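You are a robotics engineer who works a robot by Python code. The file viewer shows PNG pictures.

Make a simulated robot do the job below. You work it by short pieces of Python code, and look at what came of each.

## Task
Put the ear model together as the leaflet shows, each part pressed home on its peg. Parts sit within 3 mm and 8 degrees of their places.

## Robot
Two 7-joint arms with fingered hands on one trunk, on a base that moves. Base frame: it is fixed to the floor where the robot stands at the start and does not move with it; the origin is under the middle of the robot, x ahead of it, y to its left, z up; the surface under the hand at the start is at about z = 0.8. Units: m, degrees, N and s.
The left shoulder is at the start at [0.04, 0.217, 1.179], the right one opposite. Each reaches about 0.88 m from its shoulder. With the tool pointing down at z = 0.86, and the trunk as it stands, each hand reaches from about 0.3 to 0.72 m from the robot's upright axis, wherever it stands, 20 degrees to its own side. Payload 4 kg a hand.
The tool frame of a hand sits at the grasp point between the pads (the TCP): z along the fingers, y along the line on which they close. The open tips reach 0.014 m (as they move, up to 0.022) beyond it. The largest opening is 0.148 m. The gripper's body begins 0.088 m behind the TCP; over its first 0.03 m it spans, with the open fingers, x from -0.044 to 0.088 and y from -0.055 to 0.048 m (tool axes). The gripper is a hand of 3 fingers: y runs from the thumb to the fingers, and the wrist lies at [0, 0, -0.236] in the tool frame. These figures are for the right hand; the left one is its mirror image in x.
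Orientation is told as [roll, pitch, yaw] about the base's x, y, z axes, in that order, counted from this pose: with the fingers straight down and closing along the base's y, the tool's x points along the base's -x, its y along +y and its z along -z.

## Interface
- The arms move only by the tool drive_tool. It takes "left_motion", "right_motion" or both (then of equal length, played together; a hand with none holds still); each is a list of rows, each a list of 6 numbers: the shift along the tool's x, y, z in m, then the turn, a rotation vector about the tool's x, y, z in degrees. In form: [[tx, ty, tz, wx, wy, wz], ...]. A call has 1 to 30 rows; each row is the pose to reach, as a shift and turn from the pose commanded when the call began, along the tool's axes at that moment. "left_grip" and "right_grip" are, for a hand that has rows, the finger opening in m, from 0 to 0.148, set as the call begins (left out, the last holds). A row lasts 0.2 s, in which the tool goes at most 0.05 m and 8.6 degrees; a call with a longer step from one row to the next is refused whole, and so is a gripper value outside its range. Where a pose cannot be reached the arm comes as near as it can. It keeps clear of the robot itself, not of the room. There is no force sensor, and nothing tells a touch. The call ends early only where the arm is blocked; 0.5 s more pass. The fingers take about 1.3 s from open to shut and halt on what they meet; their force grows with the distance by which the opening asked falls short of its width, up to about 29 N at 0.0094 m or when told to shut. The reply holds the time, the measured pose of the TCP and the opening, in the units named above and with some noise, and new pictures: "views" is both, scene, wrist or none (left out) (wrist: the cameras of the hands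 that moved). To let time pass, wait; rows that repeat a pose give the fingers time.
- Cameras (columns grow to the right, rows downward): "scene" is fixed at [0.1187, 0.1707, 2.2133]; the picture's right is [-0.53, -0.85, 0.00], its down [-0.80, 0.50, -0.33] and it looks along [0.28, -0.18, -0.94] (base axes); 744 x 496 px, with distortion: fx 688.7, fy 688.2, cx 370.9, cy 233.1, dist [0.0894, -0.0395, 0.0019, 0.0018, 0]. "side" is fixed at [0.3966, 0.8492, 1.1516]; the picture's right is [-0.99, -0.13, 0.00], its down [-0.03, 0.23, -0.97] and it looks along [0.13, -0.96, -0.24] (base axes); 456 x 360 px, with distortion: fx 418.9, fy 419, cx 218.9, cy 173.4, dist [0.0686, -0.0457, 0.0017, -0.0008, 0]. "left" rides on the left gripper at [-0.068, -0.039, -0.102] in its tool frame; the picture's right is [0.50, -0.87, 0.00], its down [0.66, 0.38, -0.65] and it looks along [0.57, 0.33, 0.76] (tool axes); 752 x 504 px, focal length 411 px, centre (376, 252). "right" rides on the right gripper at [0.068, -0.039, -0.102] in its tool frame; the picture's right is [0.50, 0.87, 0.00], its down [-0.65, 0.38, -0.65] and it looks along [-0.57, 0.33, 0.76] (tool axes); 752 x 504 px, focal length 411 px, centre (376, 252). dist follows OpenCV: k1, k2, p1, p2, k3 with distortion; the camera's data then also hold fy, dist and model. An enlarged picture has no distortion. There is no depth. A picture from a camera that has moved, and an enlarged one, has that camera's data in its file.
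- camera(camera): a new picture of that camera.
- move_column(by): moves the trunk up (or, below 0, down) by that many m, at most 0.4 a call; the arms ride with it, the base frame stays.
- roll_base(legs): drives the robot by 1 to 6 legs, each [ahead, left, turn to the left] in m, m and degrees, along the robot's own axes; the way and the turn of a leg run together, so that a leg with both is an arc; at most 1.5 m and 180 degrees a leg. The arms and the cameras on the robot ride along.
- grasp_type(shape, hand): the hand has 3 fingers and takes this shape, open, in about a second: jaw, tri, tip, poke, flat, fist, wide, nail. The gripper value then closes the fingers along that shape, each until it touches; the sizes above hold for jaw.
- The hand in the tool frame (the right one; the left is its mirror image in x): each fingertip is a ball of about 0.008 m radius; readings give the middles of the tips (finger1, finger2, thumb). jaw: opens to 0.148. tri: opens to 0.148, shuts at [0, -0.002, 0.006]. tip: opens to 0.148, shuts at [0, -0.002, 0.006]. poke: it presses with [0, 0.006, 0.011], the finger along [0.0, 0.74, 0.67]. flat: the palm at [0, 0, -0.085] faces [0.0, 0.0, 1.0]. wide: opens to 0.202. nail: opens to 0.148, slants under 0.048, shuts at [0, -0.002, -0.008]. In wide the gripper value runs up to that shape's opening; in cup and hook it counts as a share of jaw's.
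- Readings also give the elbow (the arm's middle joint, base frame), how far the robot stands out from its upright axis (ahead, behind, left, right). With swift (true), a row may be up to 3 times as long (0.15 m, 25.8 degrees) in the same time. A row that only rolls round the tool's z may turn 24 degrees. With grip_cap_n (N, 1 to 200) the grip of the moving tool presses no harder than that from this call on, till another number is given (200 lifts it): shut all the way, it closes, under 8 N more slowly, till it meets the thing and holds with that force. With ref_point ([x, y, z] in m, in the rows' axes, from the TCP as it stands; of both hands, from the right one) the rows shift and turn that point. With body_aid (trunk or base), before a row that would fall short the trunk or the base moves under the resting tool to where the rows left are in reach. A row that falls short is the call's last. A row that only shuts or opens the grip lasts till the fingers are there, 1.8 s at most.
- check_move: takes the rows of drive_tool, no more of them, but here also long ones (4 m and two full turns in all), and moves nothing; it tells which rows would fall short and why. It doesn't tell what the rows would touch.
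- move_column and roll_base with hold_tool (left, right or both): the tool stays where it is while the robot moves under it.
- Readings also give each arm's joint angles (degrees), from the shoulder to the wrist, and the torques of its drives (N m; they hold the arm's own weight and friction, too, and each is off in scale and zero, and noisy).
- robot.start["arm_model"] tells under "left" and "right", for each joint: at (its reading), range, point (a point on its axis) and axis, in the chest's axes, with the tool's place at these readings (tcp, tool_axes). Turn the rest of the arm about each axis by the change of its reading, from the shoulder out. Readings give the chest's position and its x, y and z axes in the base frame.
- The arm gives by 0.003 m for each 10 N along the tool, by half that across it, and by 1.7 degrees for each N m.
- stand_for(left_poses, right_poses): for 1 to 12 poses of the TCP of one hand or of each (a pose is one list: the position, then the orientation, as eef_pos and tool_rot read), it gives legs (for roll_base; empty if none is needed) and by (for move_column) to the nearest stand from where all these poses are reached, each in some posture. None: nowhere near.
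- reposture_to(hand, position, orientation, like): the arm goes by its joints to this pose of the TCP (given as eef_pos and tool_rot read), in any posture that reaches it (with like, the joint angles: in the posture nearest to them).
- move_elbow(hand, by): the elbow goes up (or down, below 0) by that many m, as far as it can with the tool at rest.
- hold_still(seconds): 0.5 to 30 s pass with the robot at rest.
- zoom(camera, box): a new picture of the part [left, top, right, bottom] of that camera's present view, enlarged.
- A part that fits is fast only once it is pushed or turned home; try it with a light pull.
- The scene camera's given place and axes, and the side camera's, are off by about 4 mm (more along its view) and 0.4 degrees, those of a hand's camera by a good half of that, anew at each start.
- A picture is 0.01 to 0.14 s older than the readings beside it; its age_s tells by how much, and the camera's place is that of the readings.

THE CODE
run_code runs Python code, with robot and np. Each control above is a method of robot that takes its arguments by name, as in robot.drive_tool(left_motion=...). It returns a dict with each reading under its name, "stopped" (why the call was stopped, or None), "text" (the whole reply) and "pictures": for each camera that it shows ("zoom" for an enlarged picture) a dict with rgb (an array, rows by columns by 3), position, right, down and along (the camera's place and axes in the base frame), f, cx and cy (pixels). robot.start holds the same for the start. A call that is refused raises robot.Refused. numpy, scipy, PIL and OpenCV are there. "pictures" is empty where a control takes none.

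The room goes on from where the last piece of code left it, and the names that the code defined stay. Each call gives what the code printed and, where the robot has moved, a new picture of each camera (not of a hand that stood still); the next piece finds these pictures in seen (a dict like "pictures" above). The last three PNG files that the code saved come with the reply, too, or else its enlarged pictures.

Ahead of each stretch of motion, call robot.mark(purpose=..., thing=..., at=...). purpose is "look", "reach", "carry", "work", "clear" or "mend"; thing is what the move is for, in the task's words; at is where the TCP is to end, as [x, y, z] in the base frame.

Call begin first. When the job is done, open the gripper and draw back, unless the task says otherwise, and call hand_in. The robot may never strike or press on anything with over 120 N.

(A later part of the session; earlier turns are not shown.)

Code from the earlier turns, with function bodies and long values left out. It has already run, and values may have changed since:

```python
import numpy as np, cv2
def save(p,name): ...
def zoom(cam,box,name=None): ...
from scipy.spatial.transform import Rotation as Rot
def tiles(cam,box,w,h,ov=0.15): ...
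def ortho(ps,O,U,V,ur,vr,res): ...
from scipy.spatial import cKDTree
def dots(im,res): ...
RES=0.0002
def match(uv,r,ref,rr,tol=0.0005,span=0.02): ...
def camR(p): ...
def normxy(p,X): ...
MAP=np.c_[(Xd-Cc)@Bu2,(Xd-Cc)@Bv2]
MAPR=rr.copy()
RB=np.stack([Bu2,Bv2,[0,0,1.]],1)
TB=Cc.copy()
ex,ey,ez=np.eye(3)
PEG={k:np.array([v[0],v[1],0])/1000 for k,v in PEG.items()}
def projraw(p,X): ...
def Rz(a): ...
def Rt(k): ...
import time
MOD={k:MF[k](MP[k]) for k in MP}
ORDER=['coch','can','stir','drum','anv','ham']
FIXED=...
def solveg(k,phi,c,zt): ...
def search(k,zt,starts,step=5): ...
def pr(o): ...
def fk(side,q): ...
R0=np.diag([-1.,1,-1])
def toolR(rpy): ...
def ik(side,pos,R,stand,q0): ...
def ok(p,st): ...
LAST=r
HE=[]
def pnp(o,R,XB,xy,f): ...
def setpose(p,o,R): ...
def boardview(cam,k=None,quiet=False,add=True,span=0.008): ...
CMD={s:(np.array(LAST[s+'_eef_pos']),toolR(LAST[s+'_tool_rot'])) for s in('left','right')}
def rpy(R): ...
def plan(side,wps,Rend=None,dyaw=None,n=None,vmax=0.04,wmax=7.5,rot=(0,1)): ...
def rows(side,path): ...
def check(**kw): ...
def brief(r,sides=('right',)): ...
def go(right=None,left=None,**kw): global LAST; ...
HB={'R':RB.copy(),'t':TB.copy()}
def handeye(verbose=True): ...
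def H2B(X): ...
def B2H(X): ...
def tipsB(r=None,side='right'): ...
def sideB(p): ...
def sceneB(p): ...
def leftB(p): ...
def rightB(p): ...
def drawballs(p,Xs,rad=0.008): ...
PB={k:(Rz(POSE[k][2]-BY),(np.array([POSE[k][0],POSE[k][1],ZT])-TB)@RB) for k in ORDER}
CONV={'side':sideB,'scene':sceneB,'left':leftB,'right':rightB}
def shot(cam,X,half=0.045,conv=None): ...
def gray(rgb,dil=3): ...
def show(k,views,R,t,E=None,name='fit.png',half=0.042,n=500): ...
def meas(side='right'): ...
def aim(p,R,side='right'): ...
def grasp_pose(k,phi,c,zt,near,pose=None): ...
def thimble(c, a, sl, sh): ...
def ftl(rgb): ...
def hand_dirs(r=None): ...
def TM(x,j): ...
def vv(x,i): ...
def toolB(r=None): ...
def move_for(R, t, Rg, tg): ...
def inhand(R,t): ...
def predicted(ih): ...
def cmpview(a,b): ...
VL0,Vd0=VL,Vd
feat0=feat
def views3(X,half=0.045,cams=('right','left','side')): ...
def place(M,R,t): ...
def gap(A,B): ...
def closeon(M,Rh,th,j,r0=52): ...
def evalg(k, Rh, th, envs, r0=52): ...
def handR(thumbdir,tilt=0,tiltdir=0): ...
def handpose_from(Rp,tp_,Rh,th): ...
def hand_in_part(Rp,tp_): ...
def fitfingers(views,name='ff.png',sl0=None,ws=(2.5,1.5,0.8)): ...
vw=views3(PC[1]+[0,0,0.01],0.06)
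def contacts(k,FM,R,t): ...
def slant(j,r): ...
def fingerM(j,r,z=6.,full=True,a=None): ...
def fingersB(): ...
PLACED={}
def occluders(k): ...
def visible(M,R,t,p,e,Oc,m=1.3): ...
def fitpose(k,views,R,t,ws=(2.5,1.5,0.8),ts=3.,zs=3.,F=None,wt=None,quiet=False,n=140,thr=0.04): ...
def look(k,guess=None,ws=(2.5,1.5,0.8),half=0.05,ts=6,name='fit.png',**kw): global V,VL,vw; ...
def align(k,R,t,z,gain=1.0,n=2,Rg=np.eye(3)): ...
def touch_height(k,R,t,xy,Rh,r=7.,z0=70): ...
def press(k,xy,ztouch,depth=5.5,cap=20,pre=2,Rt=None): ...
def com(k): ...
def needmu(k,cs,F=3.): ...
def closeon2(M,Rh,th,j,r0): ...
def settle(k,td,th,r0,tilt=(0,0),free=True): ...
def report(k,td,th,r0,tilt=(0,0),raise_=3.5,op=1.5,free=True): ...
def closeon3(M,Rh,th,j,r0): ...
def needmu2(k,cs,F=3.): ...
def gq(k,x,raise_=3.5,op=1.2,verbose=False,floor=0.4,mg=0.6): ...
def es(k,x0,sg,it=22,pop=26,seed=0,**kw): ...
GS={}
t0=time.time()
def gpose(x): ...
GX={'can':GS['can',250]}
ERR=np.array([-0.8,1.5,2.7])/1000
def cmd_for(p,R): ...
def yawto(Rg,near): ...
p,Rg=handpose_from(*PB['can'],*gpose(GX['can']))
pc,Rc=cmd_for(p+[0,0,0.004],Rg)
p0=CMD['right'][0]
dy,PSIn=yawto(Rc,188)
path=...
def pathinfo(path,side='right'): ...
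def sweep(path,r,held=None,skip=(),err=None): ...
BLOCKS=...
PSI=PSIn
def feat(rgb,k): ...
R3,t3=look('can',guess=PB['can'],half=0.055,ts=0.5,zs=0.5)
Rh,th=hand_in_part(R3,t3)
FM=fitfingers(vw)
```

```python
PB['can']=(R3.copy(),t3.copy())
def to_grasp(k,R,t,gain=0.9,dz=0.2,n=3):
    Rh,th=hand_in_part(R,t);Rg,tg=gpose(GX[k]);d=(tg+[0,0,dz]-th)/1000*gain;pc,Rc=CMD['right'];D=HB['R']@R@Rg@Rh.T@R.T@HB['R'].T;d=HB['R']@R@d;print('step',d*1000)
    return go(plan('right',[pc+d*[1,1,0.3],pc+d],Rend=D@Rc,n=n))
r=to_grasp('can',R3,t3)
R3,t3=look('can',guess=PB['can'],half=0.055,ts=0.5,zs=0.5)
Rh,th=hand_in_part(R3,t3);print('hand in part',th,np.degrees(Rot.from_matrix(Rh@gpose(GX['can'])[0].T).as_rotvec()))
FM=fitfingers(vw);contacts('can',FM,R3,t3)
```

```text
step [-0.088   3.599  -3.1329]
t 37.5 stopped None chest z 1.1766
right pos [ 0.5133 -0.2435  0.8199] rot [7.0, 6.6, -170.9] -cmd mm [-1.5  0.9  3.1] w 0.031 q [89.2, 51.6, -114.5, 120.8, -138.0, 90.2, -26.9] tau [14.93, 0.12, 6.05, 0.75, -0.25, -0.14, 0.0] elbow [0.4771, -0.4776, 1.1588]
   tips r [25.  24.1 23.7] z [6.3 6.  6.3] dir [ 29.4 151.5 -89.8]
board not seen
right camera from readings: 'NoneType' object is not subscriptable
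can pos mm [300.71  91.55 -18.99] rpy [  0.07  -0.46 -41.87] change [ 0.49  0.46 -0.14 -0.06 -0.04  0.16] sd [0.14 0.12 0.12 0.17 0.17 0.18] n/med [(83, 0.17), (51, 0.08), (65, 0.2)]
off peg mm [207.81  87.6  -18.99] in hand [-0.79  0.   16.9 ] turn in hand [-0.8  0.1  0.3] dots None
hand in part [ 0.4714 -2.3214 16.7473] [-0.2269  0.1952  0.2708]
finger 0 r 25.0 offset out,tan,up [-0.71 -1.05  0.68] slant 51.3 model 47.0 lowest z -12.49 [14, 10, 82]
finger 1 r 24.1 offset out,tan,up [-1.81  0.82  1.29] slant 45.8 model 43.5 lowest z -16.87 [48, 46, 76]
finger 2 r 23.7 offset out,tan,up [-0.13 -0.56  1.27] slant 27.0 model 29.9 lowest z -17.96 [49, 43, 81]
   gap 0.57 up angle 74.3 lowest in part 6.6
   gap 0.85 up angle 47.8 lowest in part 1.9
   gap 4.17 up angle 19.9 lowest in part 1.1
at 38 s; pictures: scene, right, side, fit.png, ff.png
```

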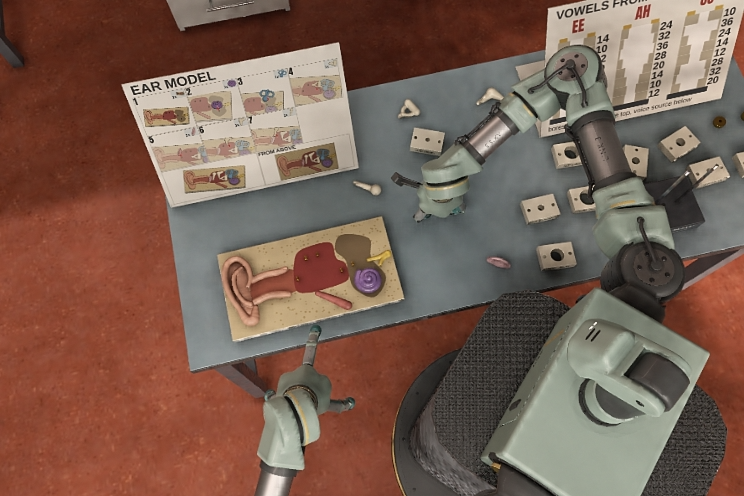

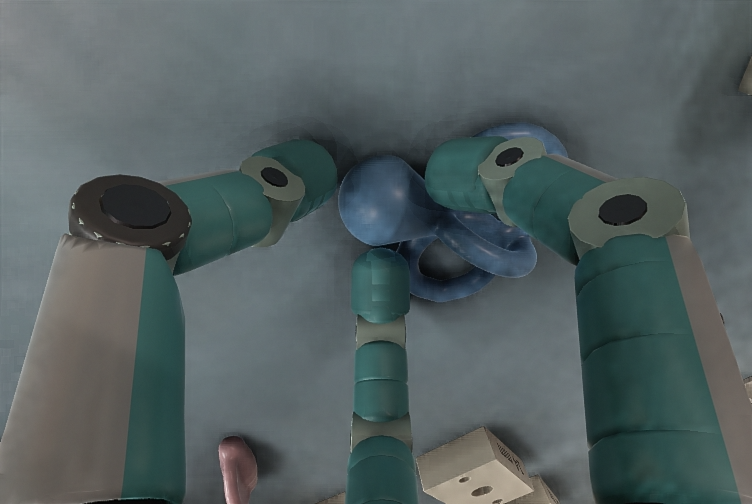

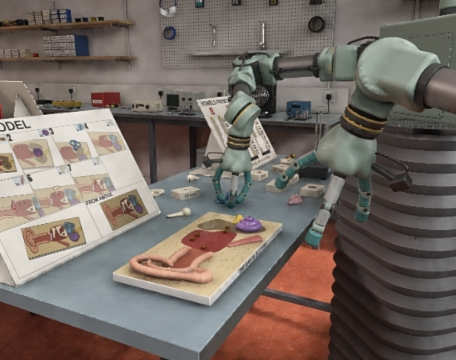

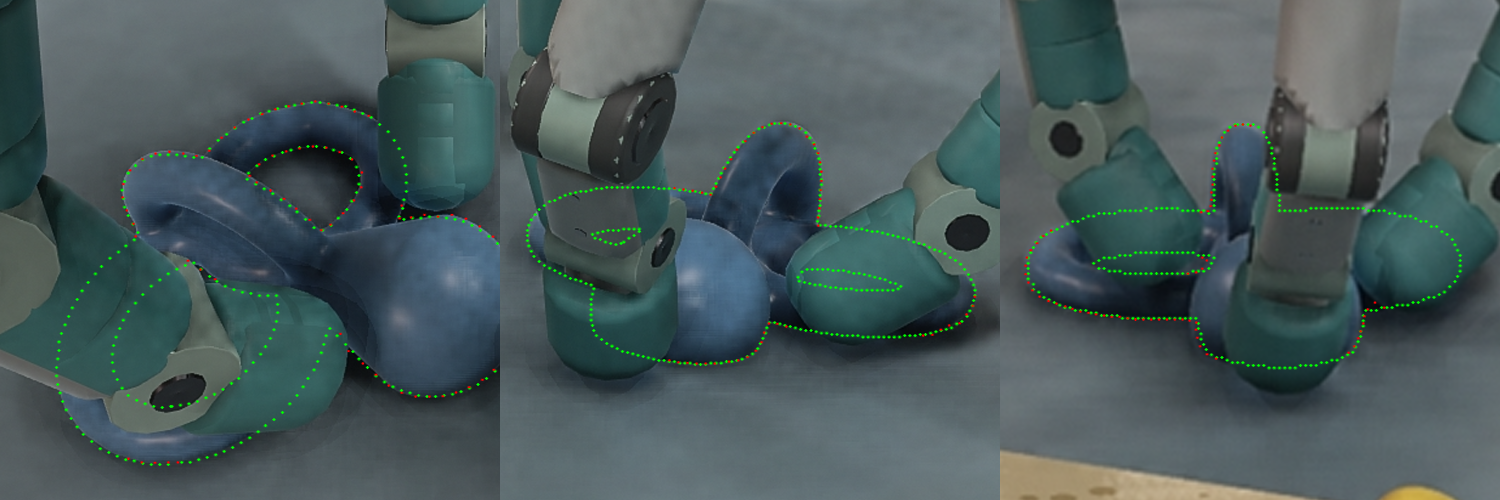

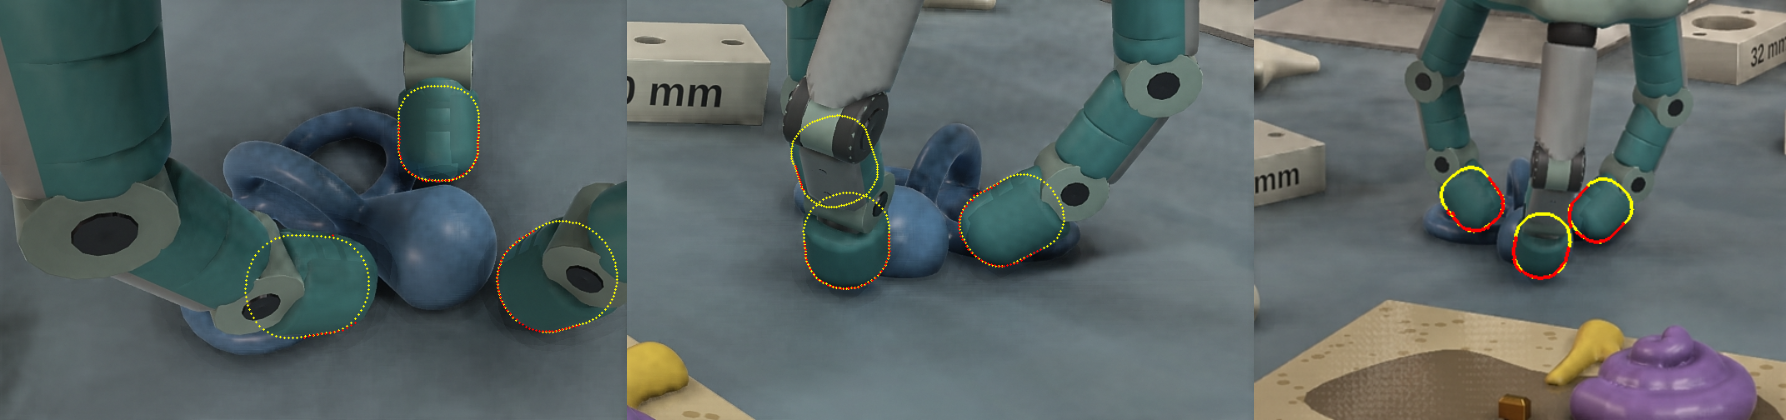

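```python
pc,Rc=CMD['right']
r=go([(pc-[0,0,0.0011],Rc)]*2)
r=go([CMD['right']],right_grip=0.0,grip_cap_n=3)
R3,t3=look('can',guess=(R3,t3),half=0.055,ts=3,zs=0.5);IH=inhand(R3,t3)
print('hand in part',hand_in_part(R3,t3)[1]);FM=fitfingers(vw);contacts('can',FM,R3,t3)
robot.mark(purpose='carry',thing='semicircular canals',at=B2H(PEG['can']+[0,0,0.018]).tolist())
pc,Rc=CMD['right']
r=go([(pc+[0,0,d],Rc) for d in(0.003,0.007,0.009)])
R4,t4=look('can',half=0.055,ts=6,ws=(4,2.5,1.5,.8),name='fit2.png')
```

```text
t 38.1 stopped None chest z 1.1766
right pos [ 0.5146 -0.2436  0.8188] rot [6.9, 6.7, -171.0] -cmd mm [-0.2  0.8  3.1] w 0.031 q [89.0, 51.7, -114.5, 120.7, -138.2, 90.0, -26.9] tau [14.7, 1.88, 5.76, 0.81, -0.22, -0.13, -0.02] elbow [0.4768, -0.4784, 1.1611]
   tips r [25.  24.1 23.7] z [6.3 6.  6.3] dir [ 29.4 151.5 -89.8]
t 39.3 stopped None chest z 1.1766
right pos [ 0.5146 -0.2439  0.8187] rot [7.1, 6.6, -170.8] -cmd mm [-0.2  0.5  3. ] w 0.0218 q [89.0, 51.7, -114.6, 120.6, -138.1, 90.0, -26.9] tau [15.77, 0.63, 5.73, 1.08, -0.15, -0.07, 0.02] elbow [0.4768, -0.4784, 1.1611]
   tips r [18.7 19.3 19.3] z [5.8 6.8 5. ] dir [ 27.7 150.9 -89.4]
board not seen
right camera from readings: 'NoneType' object is not subscriptable
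can pos mm [300.63  90.17 -18.63] rpy [ -0.03  -1.59 -41.17] change [-0.08 -1.39  0.36 -0.82 -0.78  0.7 ] sd [0.19 0.17 0.13 0.21 0.2  0.22] n/med [(57, 0.24), (47, 0.14), (50, 0.22)]
off peg mm [207.73  86.22 -18.63] in hand [-3.01 -1.1  14.92] turn in hand [-0.9 -1.  -0.4] dots None
hand in part [-1.0442 -0.2563 15.2243]
finger 0 r 18.7 offset out,tan,up [ 0.87 -1.98  0.01] slant 50.4 model 50.8 lowest z -14.49 [7, 22, 82]
finger 1 r 19.3 offset out,tan,up [-0.63 -0.32  1.67] slant 48.2 model 46.4 lowest z -18.64 [29, 38, 53]
finger 2 r 19.3 offset out,tan,up [-1.93  0.11 -0.23] slant 30.1 model 33.0 lowest z -18.95 [5, 55, 79]
   gap -1.23 up angle 70.4 lowest in part 4.6
   gap -2.64 up angle 20.3 lowest in part -0.6
   gap -3.21 up angle 20.9 lowest in part -0.1
t 40.4 stopped None chest z 1.1766
right pos [ 0.5143 -0.2431  0.8277] rot [7.0, 6.7, -170.8] -cmd mm [-0.5  1.3  3. ] w 0.0213 q [90.1, 51.9, -114.3, 121.3, -137.4, 90.9, -27.4] tau [16.1, 0.99, 6.77, 1.32, -0.11, 0.01, 0.03] elbow [0.475, -0.4796, 1.1681]
   tips r [18.7 19.3 19.3] z [5.8 6.8 5. ] dir [ 27.7 150.9 -89.4]
board not seen
right camera from readings: 'NoneType' object is not subscriptable
can pos mm [298.75  91.12 -10.36] rpy [ -0.71   0.88 -42.5 ] change [-1.17  1.48 -0.73  1.1   2.16 -1.34] sd [0.17 0.15 0.12 0.19 0.19 0.22] n/med [(66, 0.21), (53, 0.13), (54, 0.2)]
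off peg mm [205.85  87.17 -10.36] in hand [-1.26 -1.57 15.81] turn in hand [1.2 1.8 1.7] dots None
at 40 s; pictures: scene, right, side, fit.png, ff.png, fit2.png
```

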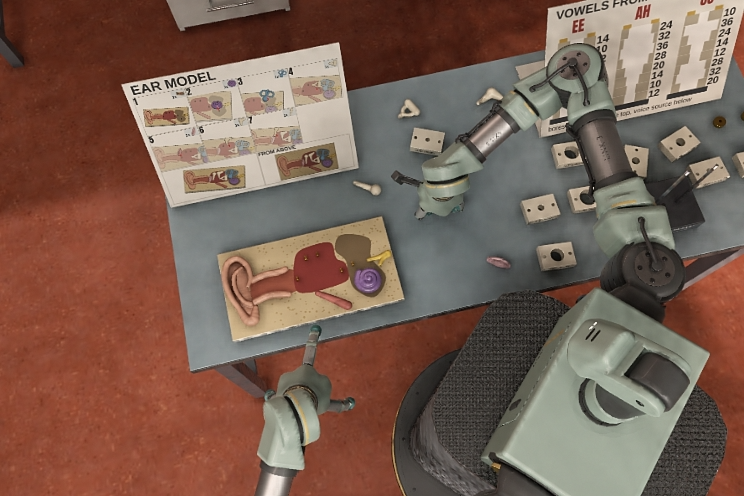

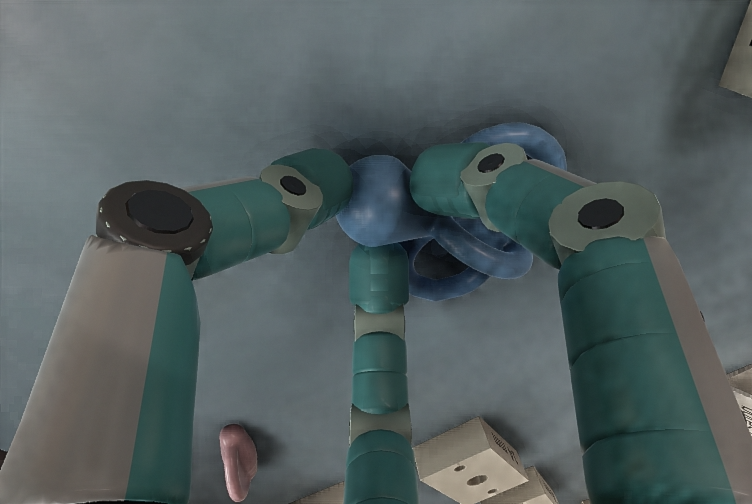

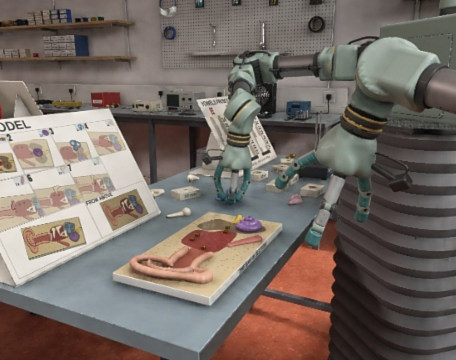

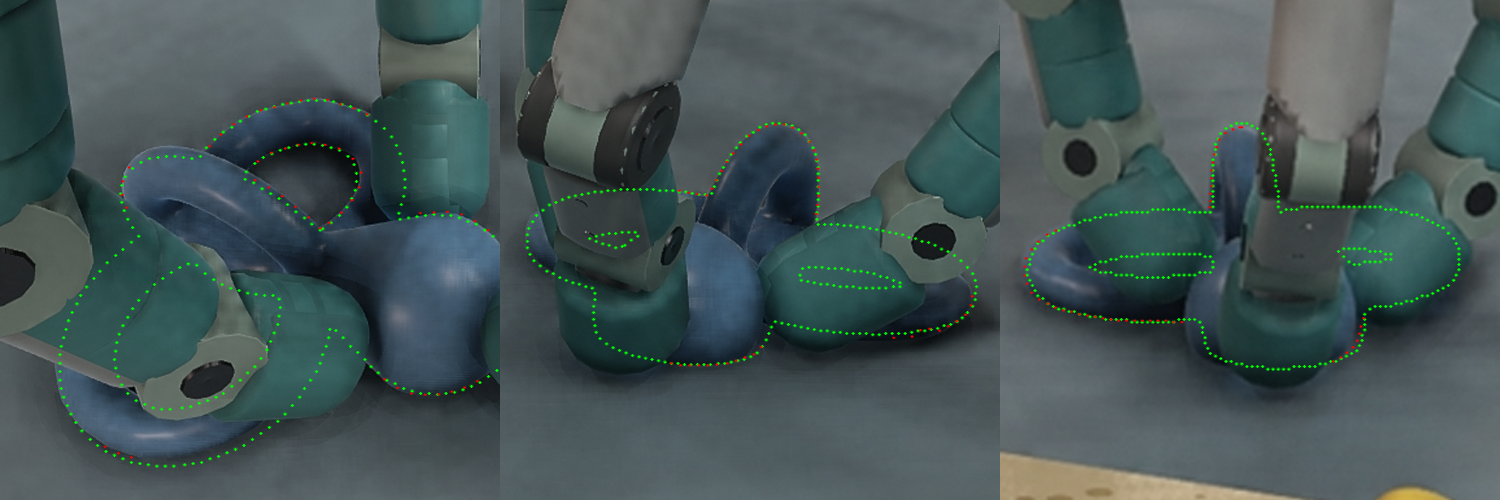

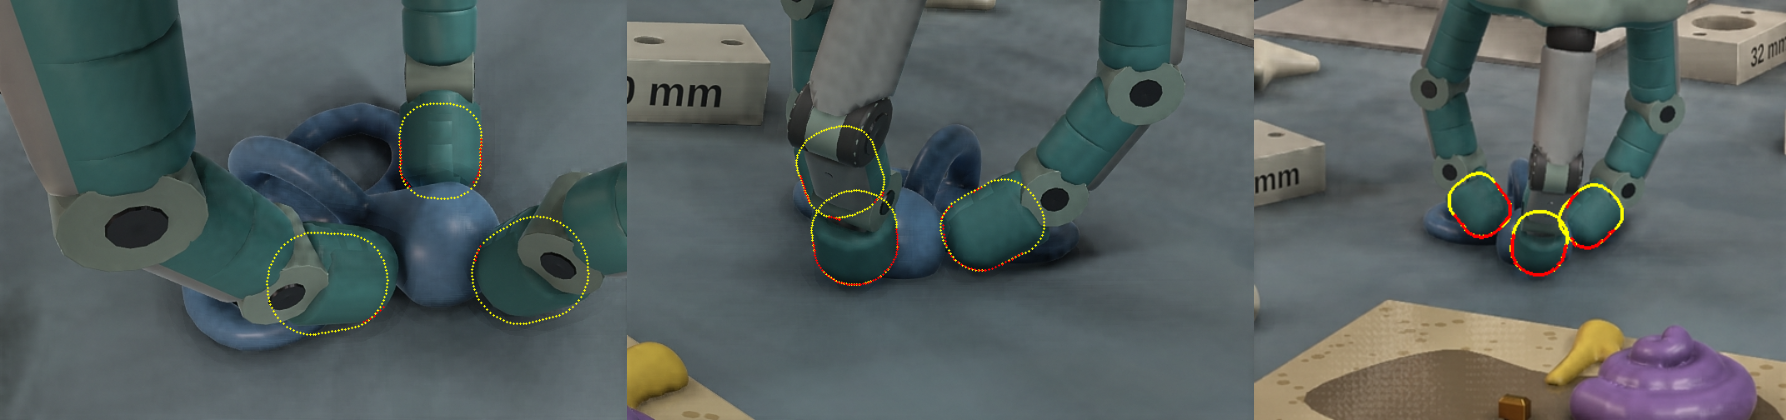

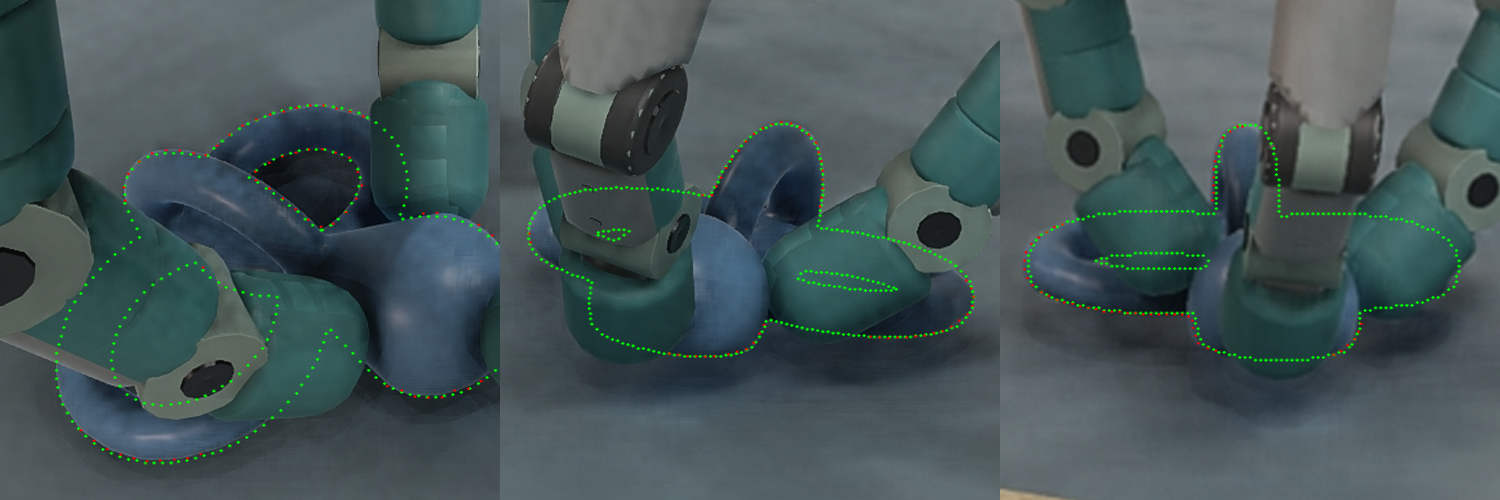

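```python
REF=zoom('right',[280,100,600,314]);IH=inhand(R4,t4)
pc,Rc=move_for(R4,t4,np.eye(3),PEG['can']+[0,0,0.0115]);p0=CMD['right'][0];dy,PSIn=yawto(Rc,230)
path=plan('right',[p0+[0,0,0.05],p0+[0,0,0.06],pc+[0.02,-0.01,0.035],pc+[0.004,0,0.035],pc],Rend=Rc,dyaw=dy,n=16,rot=(0.1,0.8))
pathinfo(path);sweep(path,19,held=('can',IH),skip=('can',));check(right=path)
```

```text
max step mm 21.7 deg 4.9
clearance [69.6, 71.1, 75.6, 85.6, 78.3, 64.0, 51.0, 40.6, 36.1, 33.1, 31.9, 27.5, 23.4, 13.3, 6.7, 4.9]
every row is in reach
right fingertips at the last pose, as now bent (base frame): [[0.515, -0.013, 0.846], [0.494, -0.039, 0.843], [0.483, -0.008, 0.841]]
at 40 s; pictures: scene, side, 494_zoom.png
```

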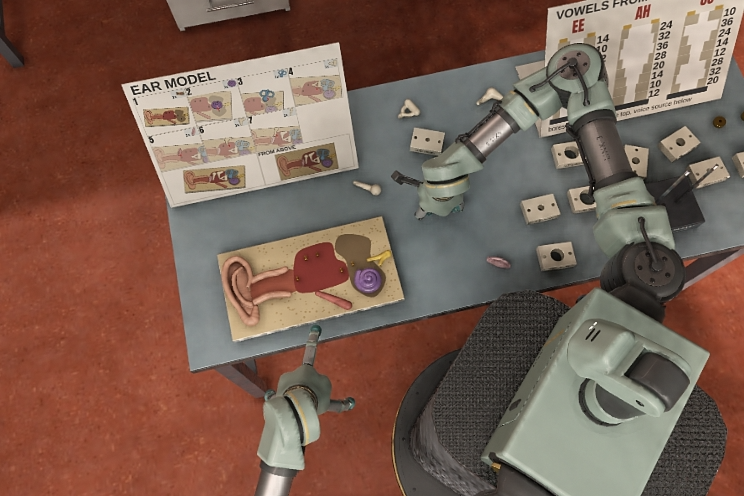

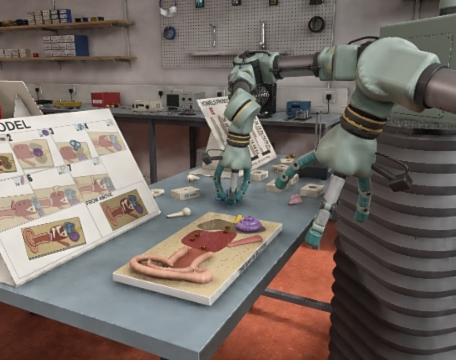

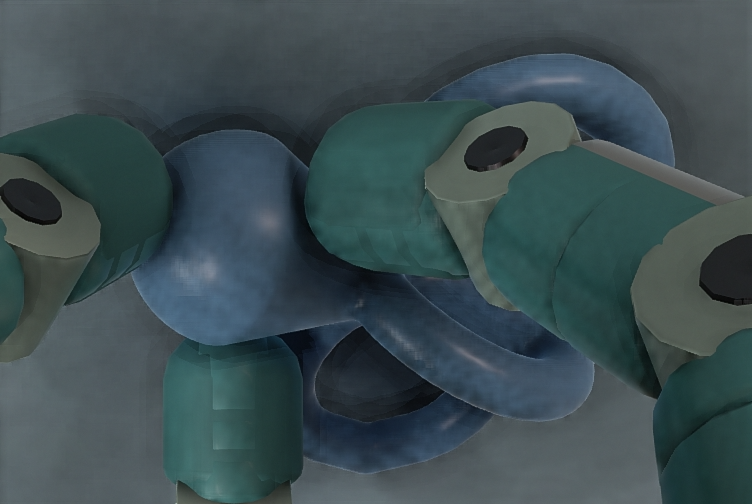

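```python
r=go(path);PSI=PSIn
R3,t3=look('can',half=0.055,ts=6,ws=(4,2.5,1.5,.8))
NOW=zoom('right',[280,100,600,314]);save(NOW,'now.png')
```

```text
t 44.8 stopped None chest z 1.1774
right pos [ 0.4963 -0.0207  0.8502] rot [8.0, 6.0, -128.5] -cmd mm [-1.   1.1  3.5] w 0.022 q [92.4, 19.8, -111.1, 103.4, -128.1, 87.2, -55.5] tau [19.69, 1.41, 6.56, 0.08, -0.26, -0.1, 0.05] elbow [0.5049, -0.2783, 1.183]
   tips r [18.7 19.2 18.3] z [5.8 6.1 6.3] dir [ 27.7 150.4 -88.1]
Traceback (most recent call last):
  File "code55", line 3, in <module>
    R3,t3=look('can',half=0.055,ts=6,ws=(4,2.5,1.5,.8))
          ~~~~^^^^^^^^^^^^^^^^^^^^^^^^^^^^^^^^^^^^^^^^^
  File "code39", line 16, in look
    VL=boardview('left',add=False,quiet=True);vl=leftB(vl);vw=[vr,vl,vs]
  File "code22", line 25, in boardview
    xy=normxy(tb[0],np.c_[uv[i],np.zeros(len(i))]);o,R,e,sd=pnp(o,R,X[j],xy,tb[0]['f'])
                                                            ~~~^^^^^^^^^^^^^^^^^^^^^^^^
  File "code22", line 7, in pnp
    cov=np.linalg.inv(s.jac.T@s.jac)*0.3**2
        ~~~~~~~~~~~~~^^^^^^^^^^^^^^^
numpy.linalg.LinAlgError: Singular matrix
at 45 s; pictures: scene, right, side, 517_zoom.png, 518_zoom.png, 519_zoom.png
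```

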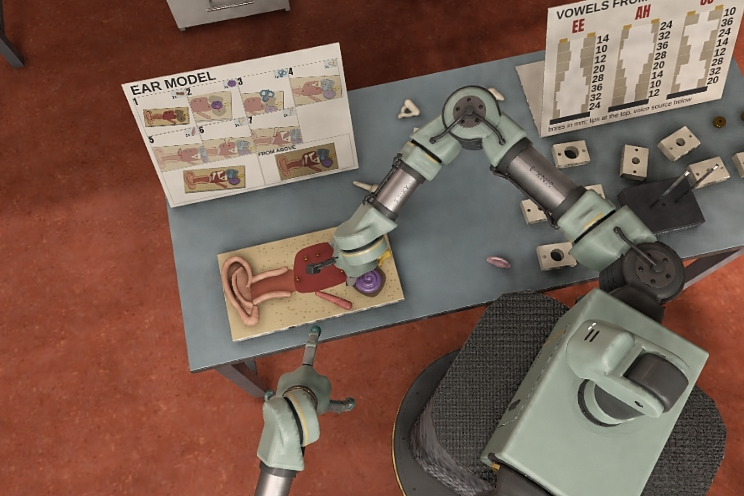

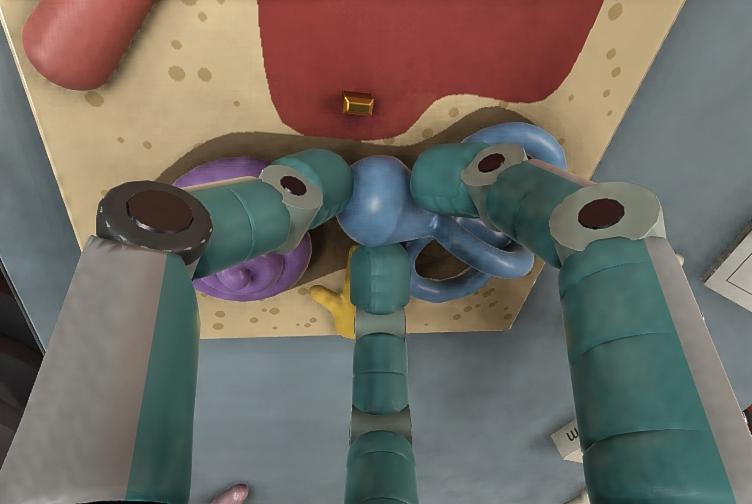

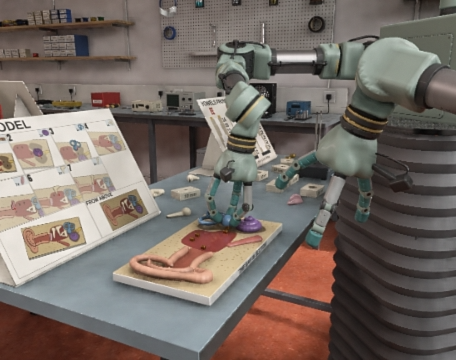

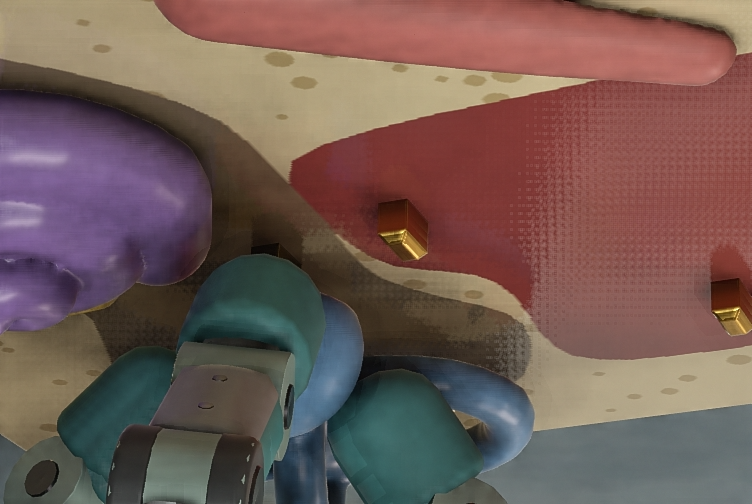

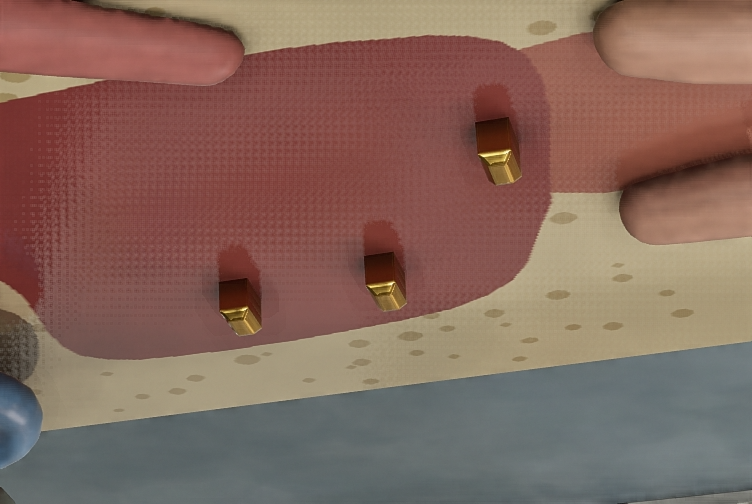

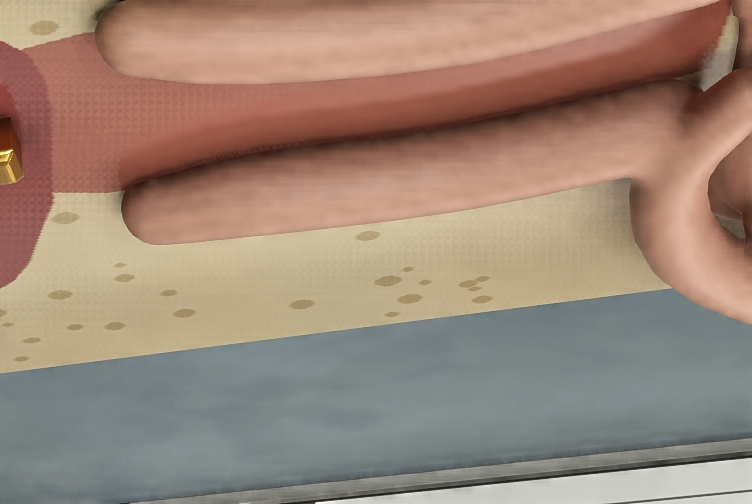

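```python
def boardview(cam,k=None,quiet=False,add=True,span=0.006,conv=None):
    conv=conv or CONV[cam]
    raw=robot.camera(camera=cam)['pictures'][cam];h,w=raw['rgb'].shape[:2];pb=conv(raw)
    X=np.c_[MAP,np.zeros(len(MAP))];dep=(X-pb['position'])@pb['along'];q=projraw(pb,X);v=(dep>0.03)&(q[:,0]>0)&(q[:,0]<w)&(q[:,1]>0)&(q[:,1]<h)
    if v.sum()<6: raise ValueError('board not seen')
    if k is None: k=float(np.clip(np.median(dep[v])/raw['f']/0.00016,2.5,6))
    bw,bh=int(w/k),int(h/k);l,t=np.maximum(q[v].min(0)-8,0);r_,b=np.minimum(q[v].max(0)+8,[w,h]);l=min(l,w-bw);t=min(t,h-bh)
    ts=tiles(cam,[l,t,max(r_,l+bw),max(b,t+bh)],bw,bh);tb=[conv(p) for p in ts]
    o,R=tb[0]['position'],camR(tb[0])
    for it in range(2):
        tb=[setpose(p,o,R) for p in tb]
        im=ortho(tb,np.zeros(3),ex,ey,(-0.13,0.19),(-0.105,0.105),RES);d=dots(im,RES);uv=np.c_[-0.13+d[:,0]*RES,0.105-d[:,1]*RES]
        if it==0: i,j,_,md=match(uv,d[:,2],MAP,MAPR,0.0006,span)
        else:
            dd,j=cKDTree(MAP).query(uv);i=np.where(dd<0.0004)[0];j=j[i]
        if len(i)<6 or len(i)<0.45*len(uv): raise ValueError(f'match {len(i)} of {len(uv)}')
        xy=normxy(tb[0],np.c_[uv[i],np.zeros(len(i))]);o,R,e,sd=pnp(o,R,X[j],xy,tb[0]['f'])
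    out=dict(cam=cam,o=o,R=R,rep=(np.array(ts[0]['position']),camR(ts[0])),n=len(i),sd=sd)
    if not quiet: print(cam,'dots',len(i),'of',len(uv),'res px',round(e,2),'sd',(sd[:3]*1000).round(2),'vs model mm',((o-pb['position'])*1000).round(2),'deg',np.degrees(Rot.from_matrix(R@camR(pb).T).as_rotvec()).round(2))
    if add and cam in('left','right'): HE.append(out)
    return out
print([(h['cam'],h.get('n')) for h in HE])
VL=boardview('left',add=False);Vd=boardview('side');cmpview(Vd0,Vd)
R3,t3=look('can',half=0.055,ts=6,ws=(4,2.5,1.5,.8));handeye()
NOW=zoom('right',[280,100,600,314]);save(NOW,'now.png')
```

```text
[('right', None), ('left', None), ('right', 116), ('left', 112), ('right', 10), ('right', 15), ('right', 23), ('right', 50), ('right', 45), ('right', 37), ('right', 35), ('right', 35), ('right', 45), ('right', 54), ('right', 53), ('right', 25)]
left dots 93 of 99 res px 0.05 sd [0.04 0.04 0.02] vs model mm [-0.79 -0.67 -0.3 ] deg [ 0.03 -0.05  0.  ]
side dots 74 of 84 res px 0.07 sd [0.2  0.21 0.13] vs model mm [ 0.09 -0.12  0.07] deg [0.   0.01 0.01]
side apparent shift of board centre mm [-0.02 -0.01  0.01] deg [-0.004  0.007  0.008]
can pos mm [93.17  4.48 11.83] rpy [-0.5  -0.27 -0.37] change [-0.13  0.9  -0.16 -0.47 -0.13 -0.07] sd [0.18 0.16 0.16 0.24 0.18 0.24] n/med [(64, 0.2), (33, 0.15), (86, 0.23)]
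off peg mm [ 0.27  0.53 11.83] in hand [-0.84 -0.8  16.13] turn in hand [ 0.4 -0.3  0.1] dots 27
board [ 1.01  0.06  1.61 -0.    0.01  0.12] sd [0.28 0.23 1.17 0.03 0.04 0.08] old [1.56 1.65 1.32 0.06 0.   0.07]
right [-1.53  2.85  3.74  0.26  0.01 -0.05] left [-1.57 -0.06 -1.18  0.07  0.01 -0.06]
   right [-1.   -0.18 -0.2   0.08  0.1  -0.02]
   right [ 0.51 -0.27 -0.1  -0.   -0.07  0.05]
   right [ 0.27  0.09 -0.24 -0.05  0.01 -0.08]
   right [ 0.33  0.44 -0.58 -0.05 -0.04  0.02]
   right [-0.94  0.09  0.06  0.06  0.04  0.04]
   right [-0.3   0.48  0.1  -0.03 -0.04  0.06]
   right [-0.44  0.04  0.1  -0.06 -0.   -0.11]
   right [-0.43  0.04  0.12 -0.06  0.   -0.11]
at 45 s; pictures: fit.png, now.png
```

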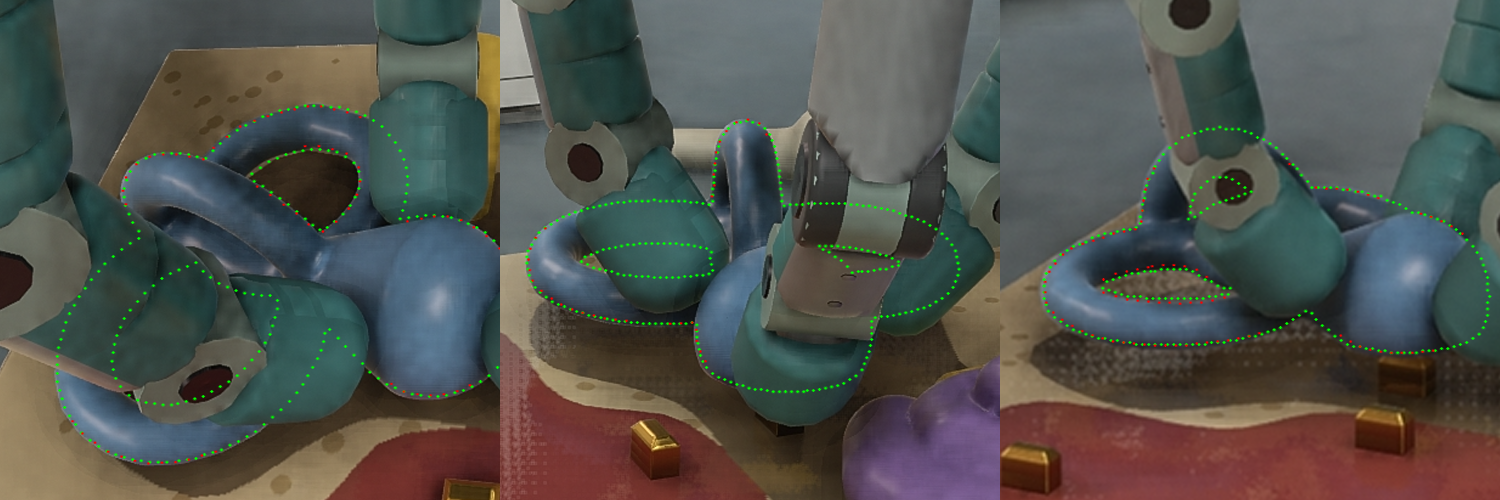

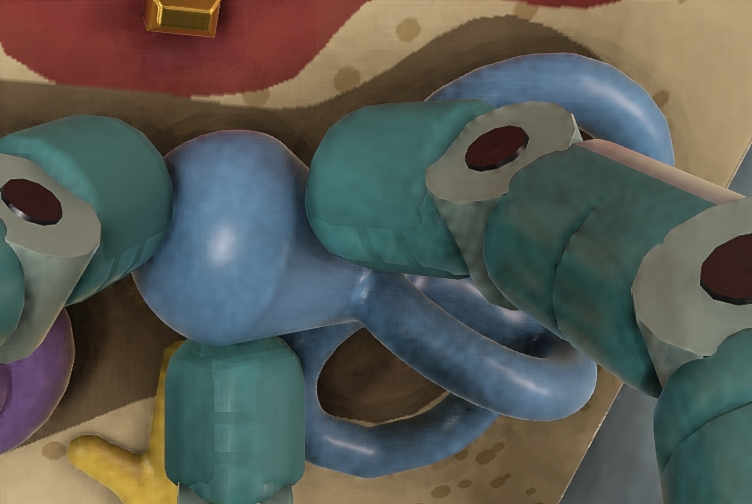

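```python
IH=inhand(R3,t3)
def room(k,R,t,zs=(5,4,3,2,1,0.5),ops=(0,1.5,3)):
    Ob=np.vstack([FIXED]+[place(MOD[j],PLACED[j][0],PLACED[j][1]*1000) for j in PLACED if j!=k]+[np.array([[*(PEG[j][:2]*1000+[0,y]),z,3] for y in(-2.5,0,2.5) for z in(1,4.2)]) for j in ORDER if j not in PLACED and j!=k])
    Rh,th=hand_in_part(R,t);rs=np.hypot(*np.array(LAST['right_fingertips'])[:,:2].T)*1000
    for z in zs:
        row=[]
        for op in ops:
            F=[place(fingerM(j,rs[j]+op),Rh,th+PEG[k]*1000+[0,0,z]) for j in range(3)];row.append([round(float(gap(f,Ob)[0]+1),1) for f in F])
        print(z,row,'floor',round(min((f[:,2]-f[:,3]).min() for f in F),1))
room('can',R3,t3)
r=align('can',R3,t3,0.0030,0.8,n=4)
R3,t3=look('can',half=0.055)
```

```text
5 [[16.8, 5.8, 2.7], [17.5, 4.9, 2.4], [18.3, 4.1, 2.2]] floor 5.4
4 [[16.2, 5.0, 2.2], [16.9, 4.2, 1.9], [17.7, 3.3, 1.7]] floor 4.4
3 [[15.7, 4.3, 1.8], [16.4, 3.4, 1.5], [17.2, 2.5, 1.3]] floor 3.4
2 [[15.2, 3.5, 1.4], [15.9, 2.7, 1.1], [16.7, 1.8, 0.9]] floor 2.4
1 [[14.7, 2.8, 1.1], [15.4, 1.9, 0.8], [16.2, 1.1, 0.6]] floor 1.4
0.5 [[14.5, 2.4, 1.0], [15.2, 1.6, 0.7], [16.0, 0.7, 0.5]] floor 0.9
step mm [-0.5   0.31 -8.83]
t 46.3 stopped None chest z 1.1773
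right pos [ 0.4958 -0.0197  0.8399] rot [8.5, 6.3, -127.9] -cmd mm [-1.   1.8  2.1] w 0.022 q [91.6, 19.4, -111.7, 103.4, -129.5, 86.6, -54.8] tau [18.96, 1.42, 6.92, 0.08, -0.2, -0.08, 0.0] elbow [0.5036, -0.2747, 1.1764]
   tips r [18.7 19.2 18.3] z [5.8 6.1 6.3] dir [ 27.7 150.4 -88.1]
can pos mm [93.18  3.55  2.81] rpy [-0.38  0.04  0.21] change [ 0.84 -0.31  1.28 -0.45  0.19  0.03] sd [0.2  0.17 0.18 0.24 0.19 0.28] n/med [(61, 0.24), (29, 0.2), (84, 0.17)]
off peg mm [ 0.28 -0.4   2.81] in hand [-2.27 -1.69 14.95] turn in hand [0.5 0.  0. ] dots 31
at 46 s; pictures: scene, right, side, fit.png
```

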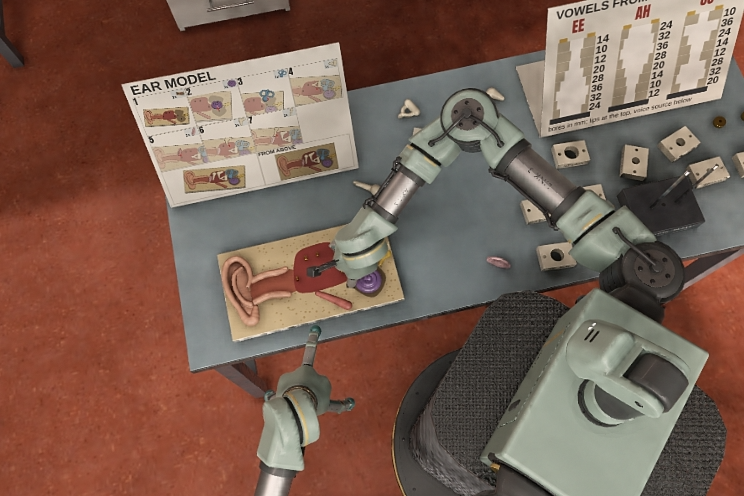

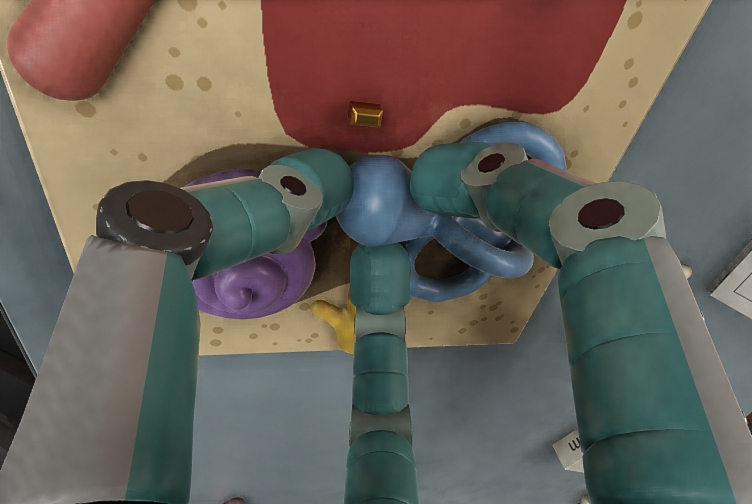

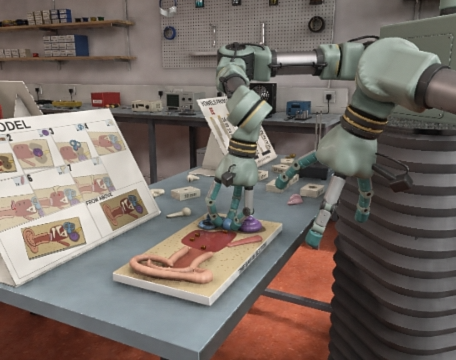

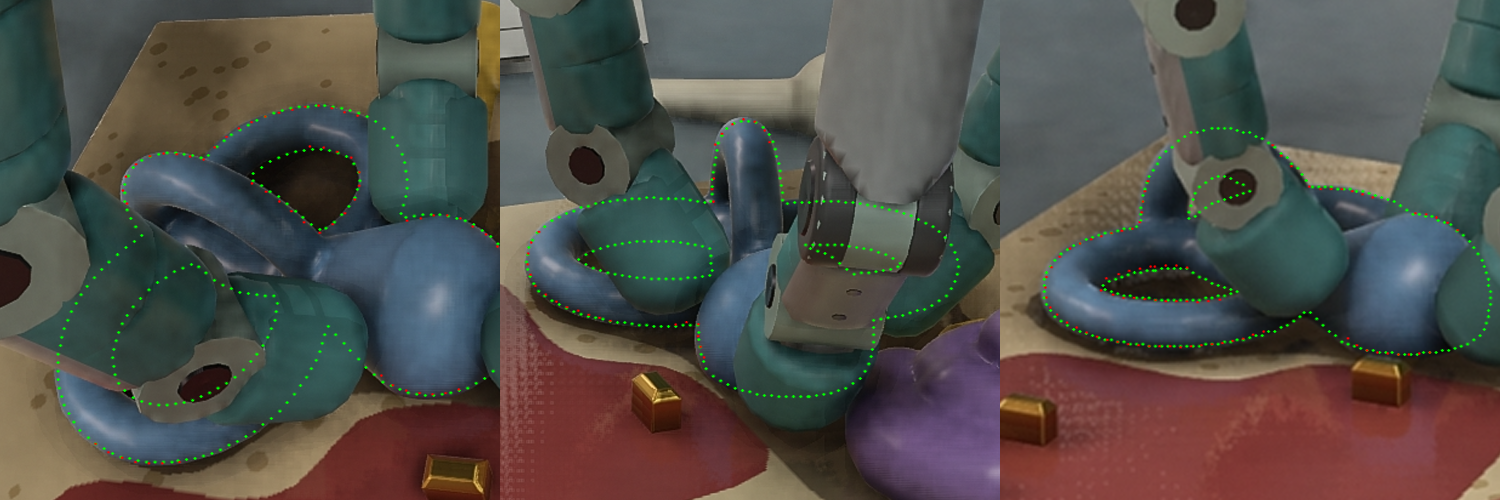

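```python
IH=inhand(R3,t3)
robot.mark(purpose='work',thing='semicircular canals',at=(np.array(LAST['right_eef_pos'])-[0,0,0.0025]).tolist())
pc,Rc=CMD['right']
r=go([(pc-[0,0,d],Rc) for d in(0.002,0.0035,0.0055,0.0075,0.0075)],right_grip=0.0,grip_cap_n=10)
R3,t3=look('can',guess=(np.eye(3),PEG['can']+[0,0,0.0005]),half=0.055)
FM=fitfingers(vw);contacts('can',FM,R3,t3)
```

```text
t 47.4 stopped None chest z 1.177
right pos [ 0.4954 -0.0192  0.838 ] rot [8.5, 6.5, -127.8] -cmd mm [-1.4  2.3  7.7] w 0.0217 q [91.1, 19.3, -111.8, 103.0, -129.8, 86.2, -54.7] tau [15.19, 1.15, 3.24, -0.68, -0.34, -0.15, 0.05] elbow [0.5034, -0.276, 1.1728]
   tips r [18.4 19.1 16.6] z [6.1 5.7 5.5] dir [ 28.5 145.6 -89. ]
can pos mm [92.79  3.26  1.18] rpy [-0.67  0.68 -0.03] change [-0.11 -0.69  0.68 -0.67  0.68 -0.03] sd [0.19 0.19 0.19 0.26 0.18 0.29] n/med [(55, 0.2), (28, 0.18), (99, 0.22)]
off peg mm [-0.11 -0.69  1.18] in hand [-2.17 -1.43 14.73] turn in hand [0.4 0.2 0.4] dots 35
finger 0 r 18.4 offset out,tan,up [-1.75 -0.33  1.86] slant 53.4 model 50.9 lowest z 6.03 [42, 46, 45]
finger 1 r 19.1 offset out,tan,up [ 2.05 -0.81 -0.  ] slant 50.9 model 46.5 lowest z 0.71 [13, 24, 1]
finger 2 r 16.6 offset out,tan,up [0.27 1.13 1.07] slant 30.3 model 34.9 lowest z 0.83 [45, 32, 40]
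   gap -1.06 up angle 20.4 lowest in part 4.9
   gap -2.86 up angle 52.3 lowest in part -0.1
   gap -3.6 up angle 23.3 lowest in part -0.7
at 47 s; pictures: scene, side, fit.png, ff.png
```

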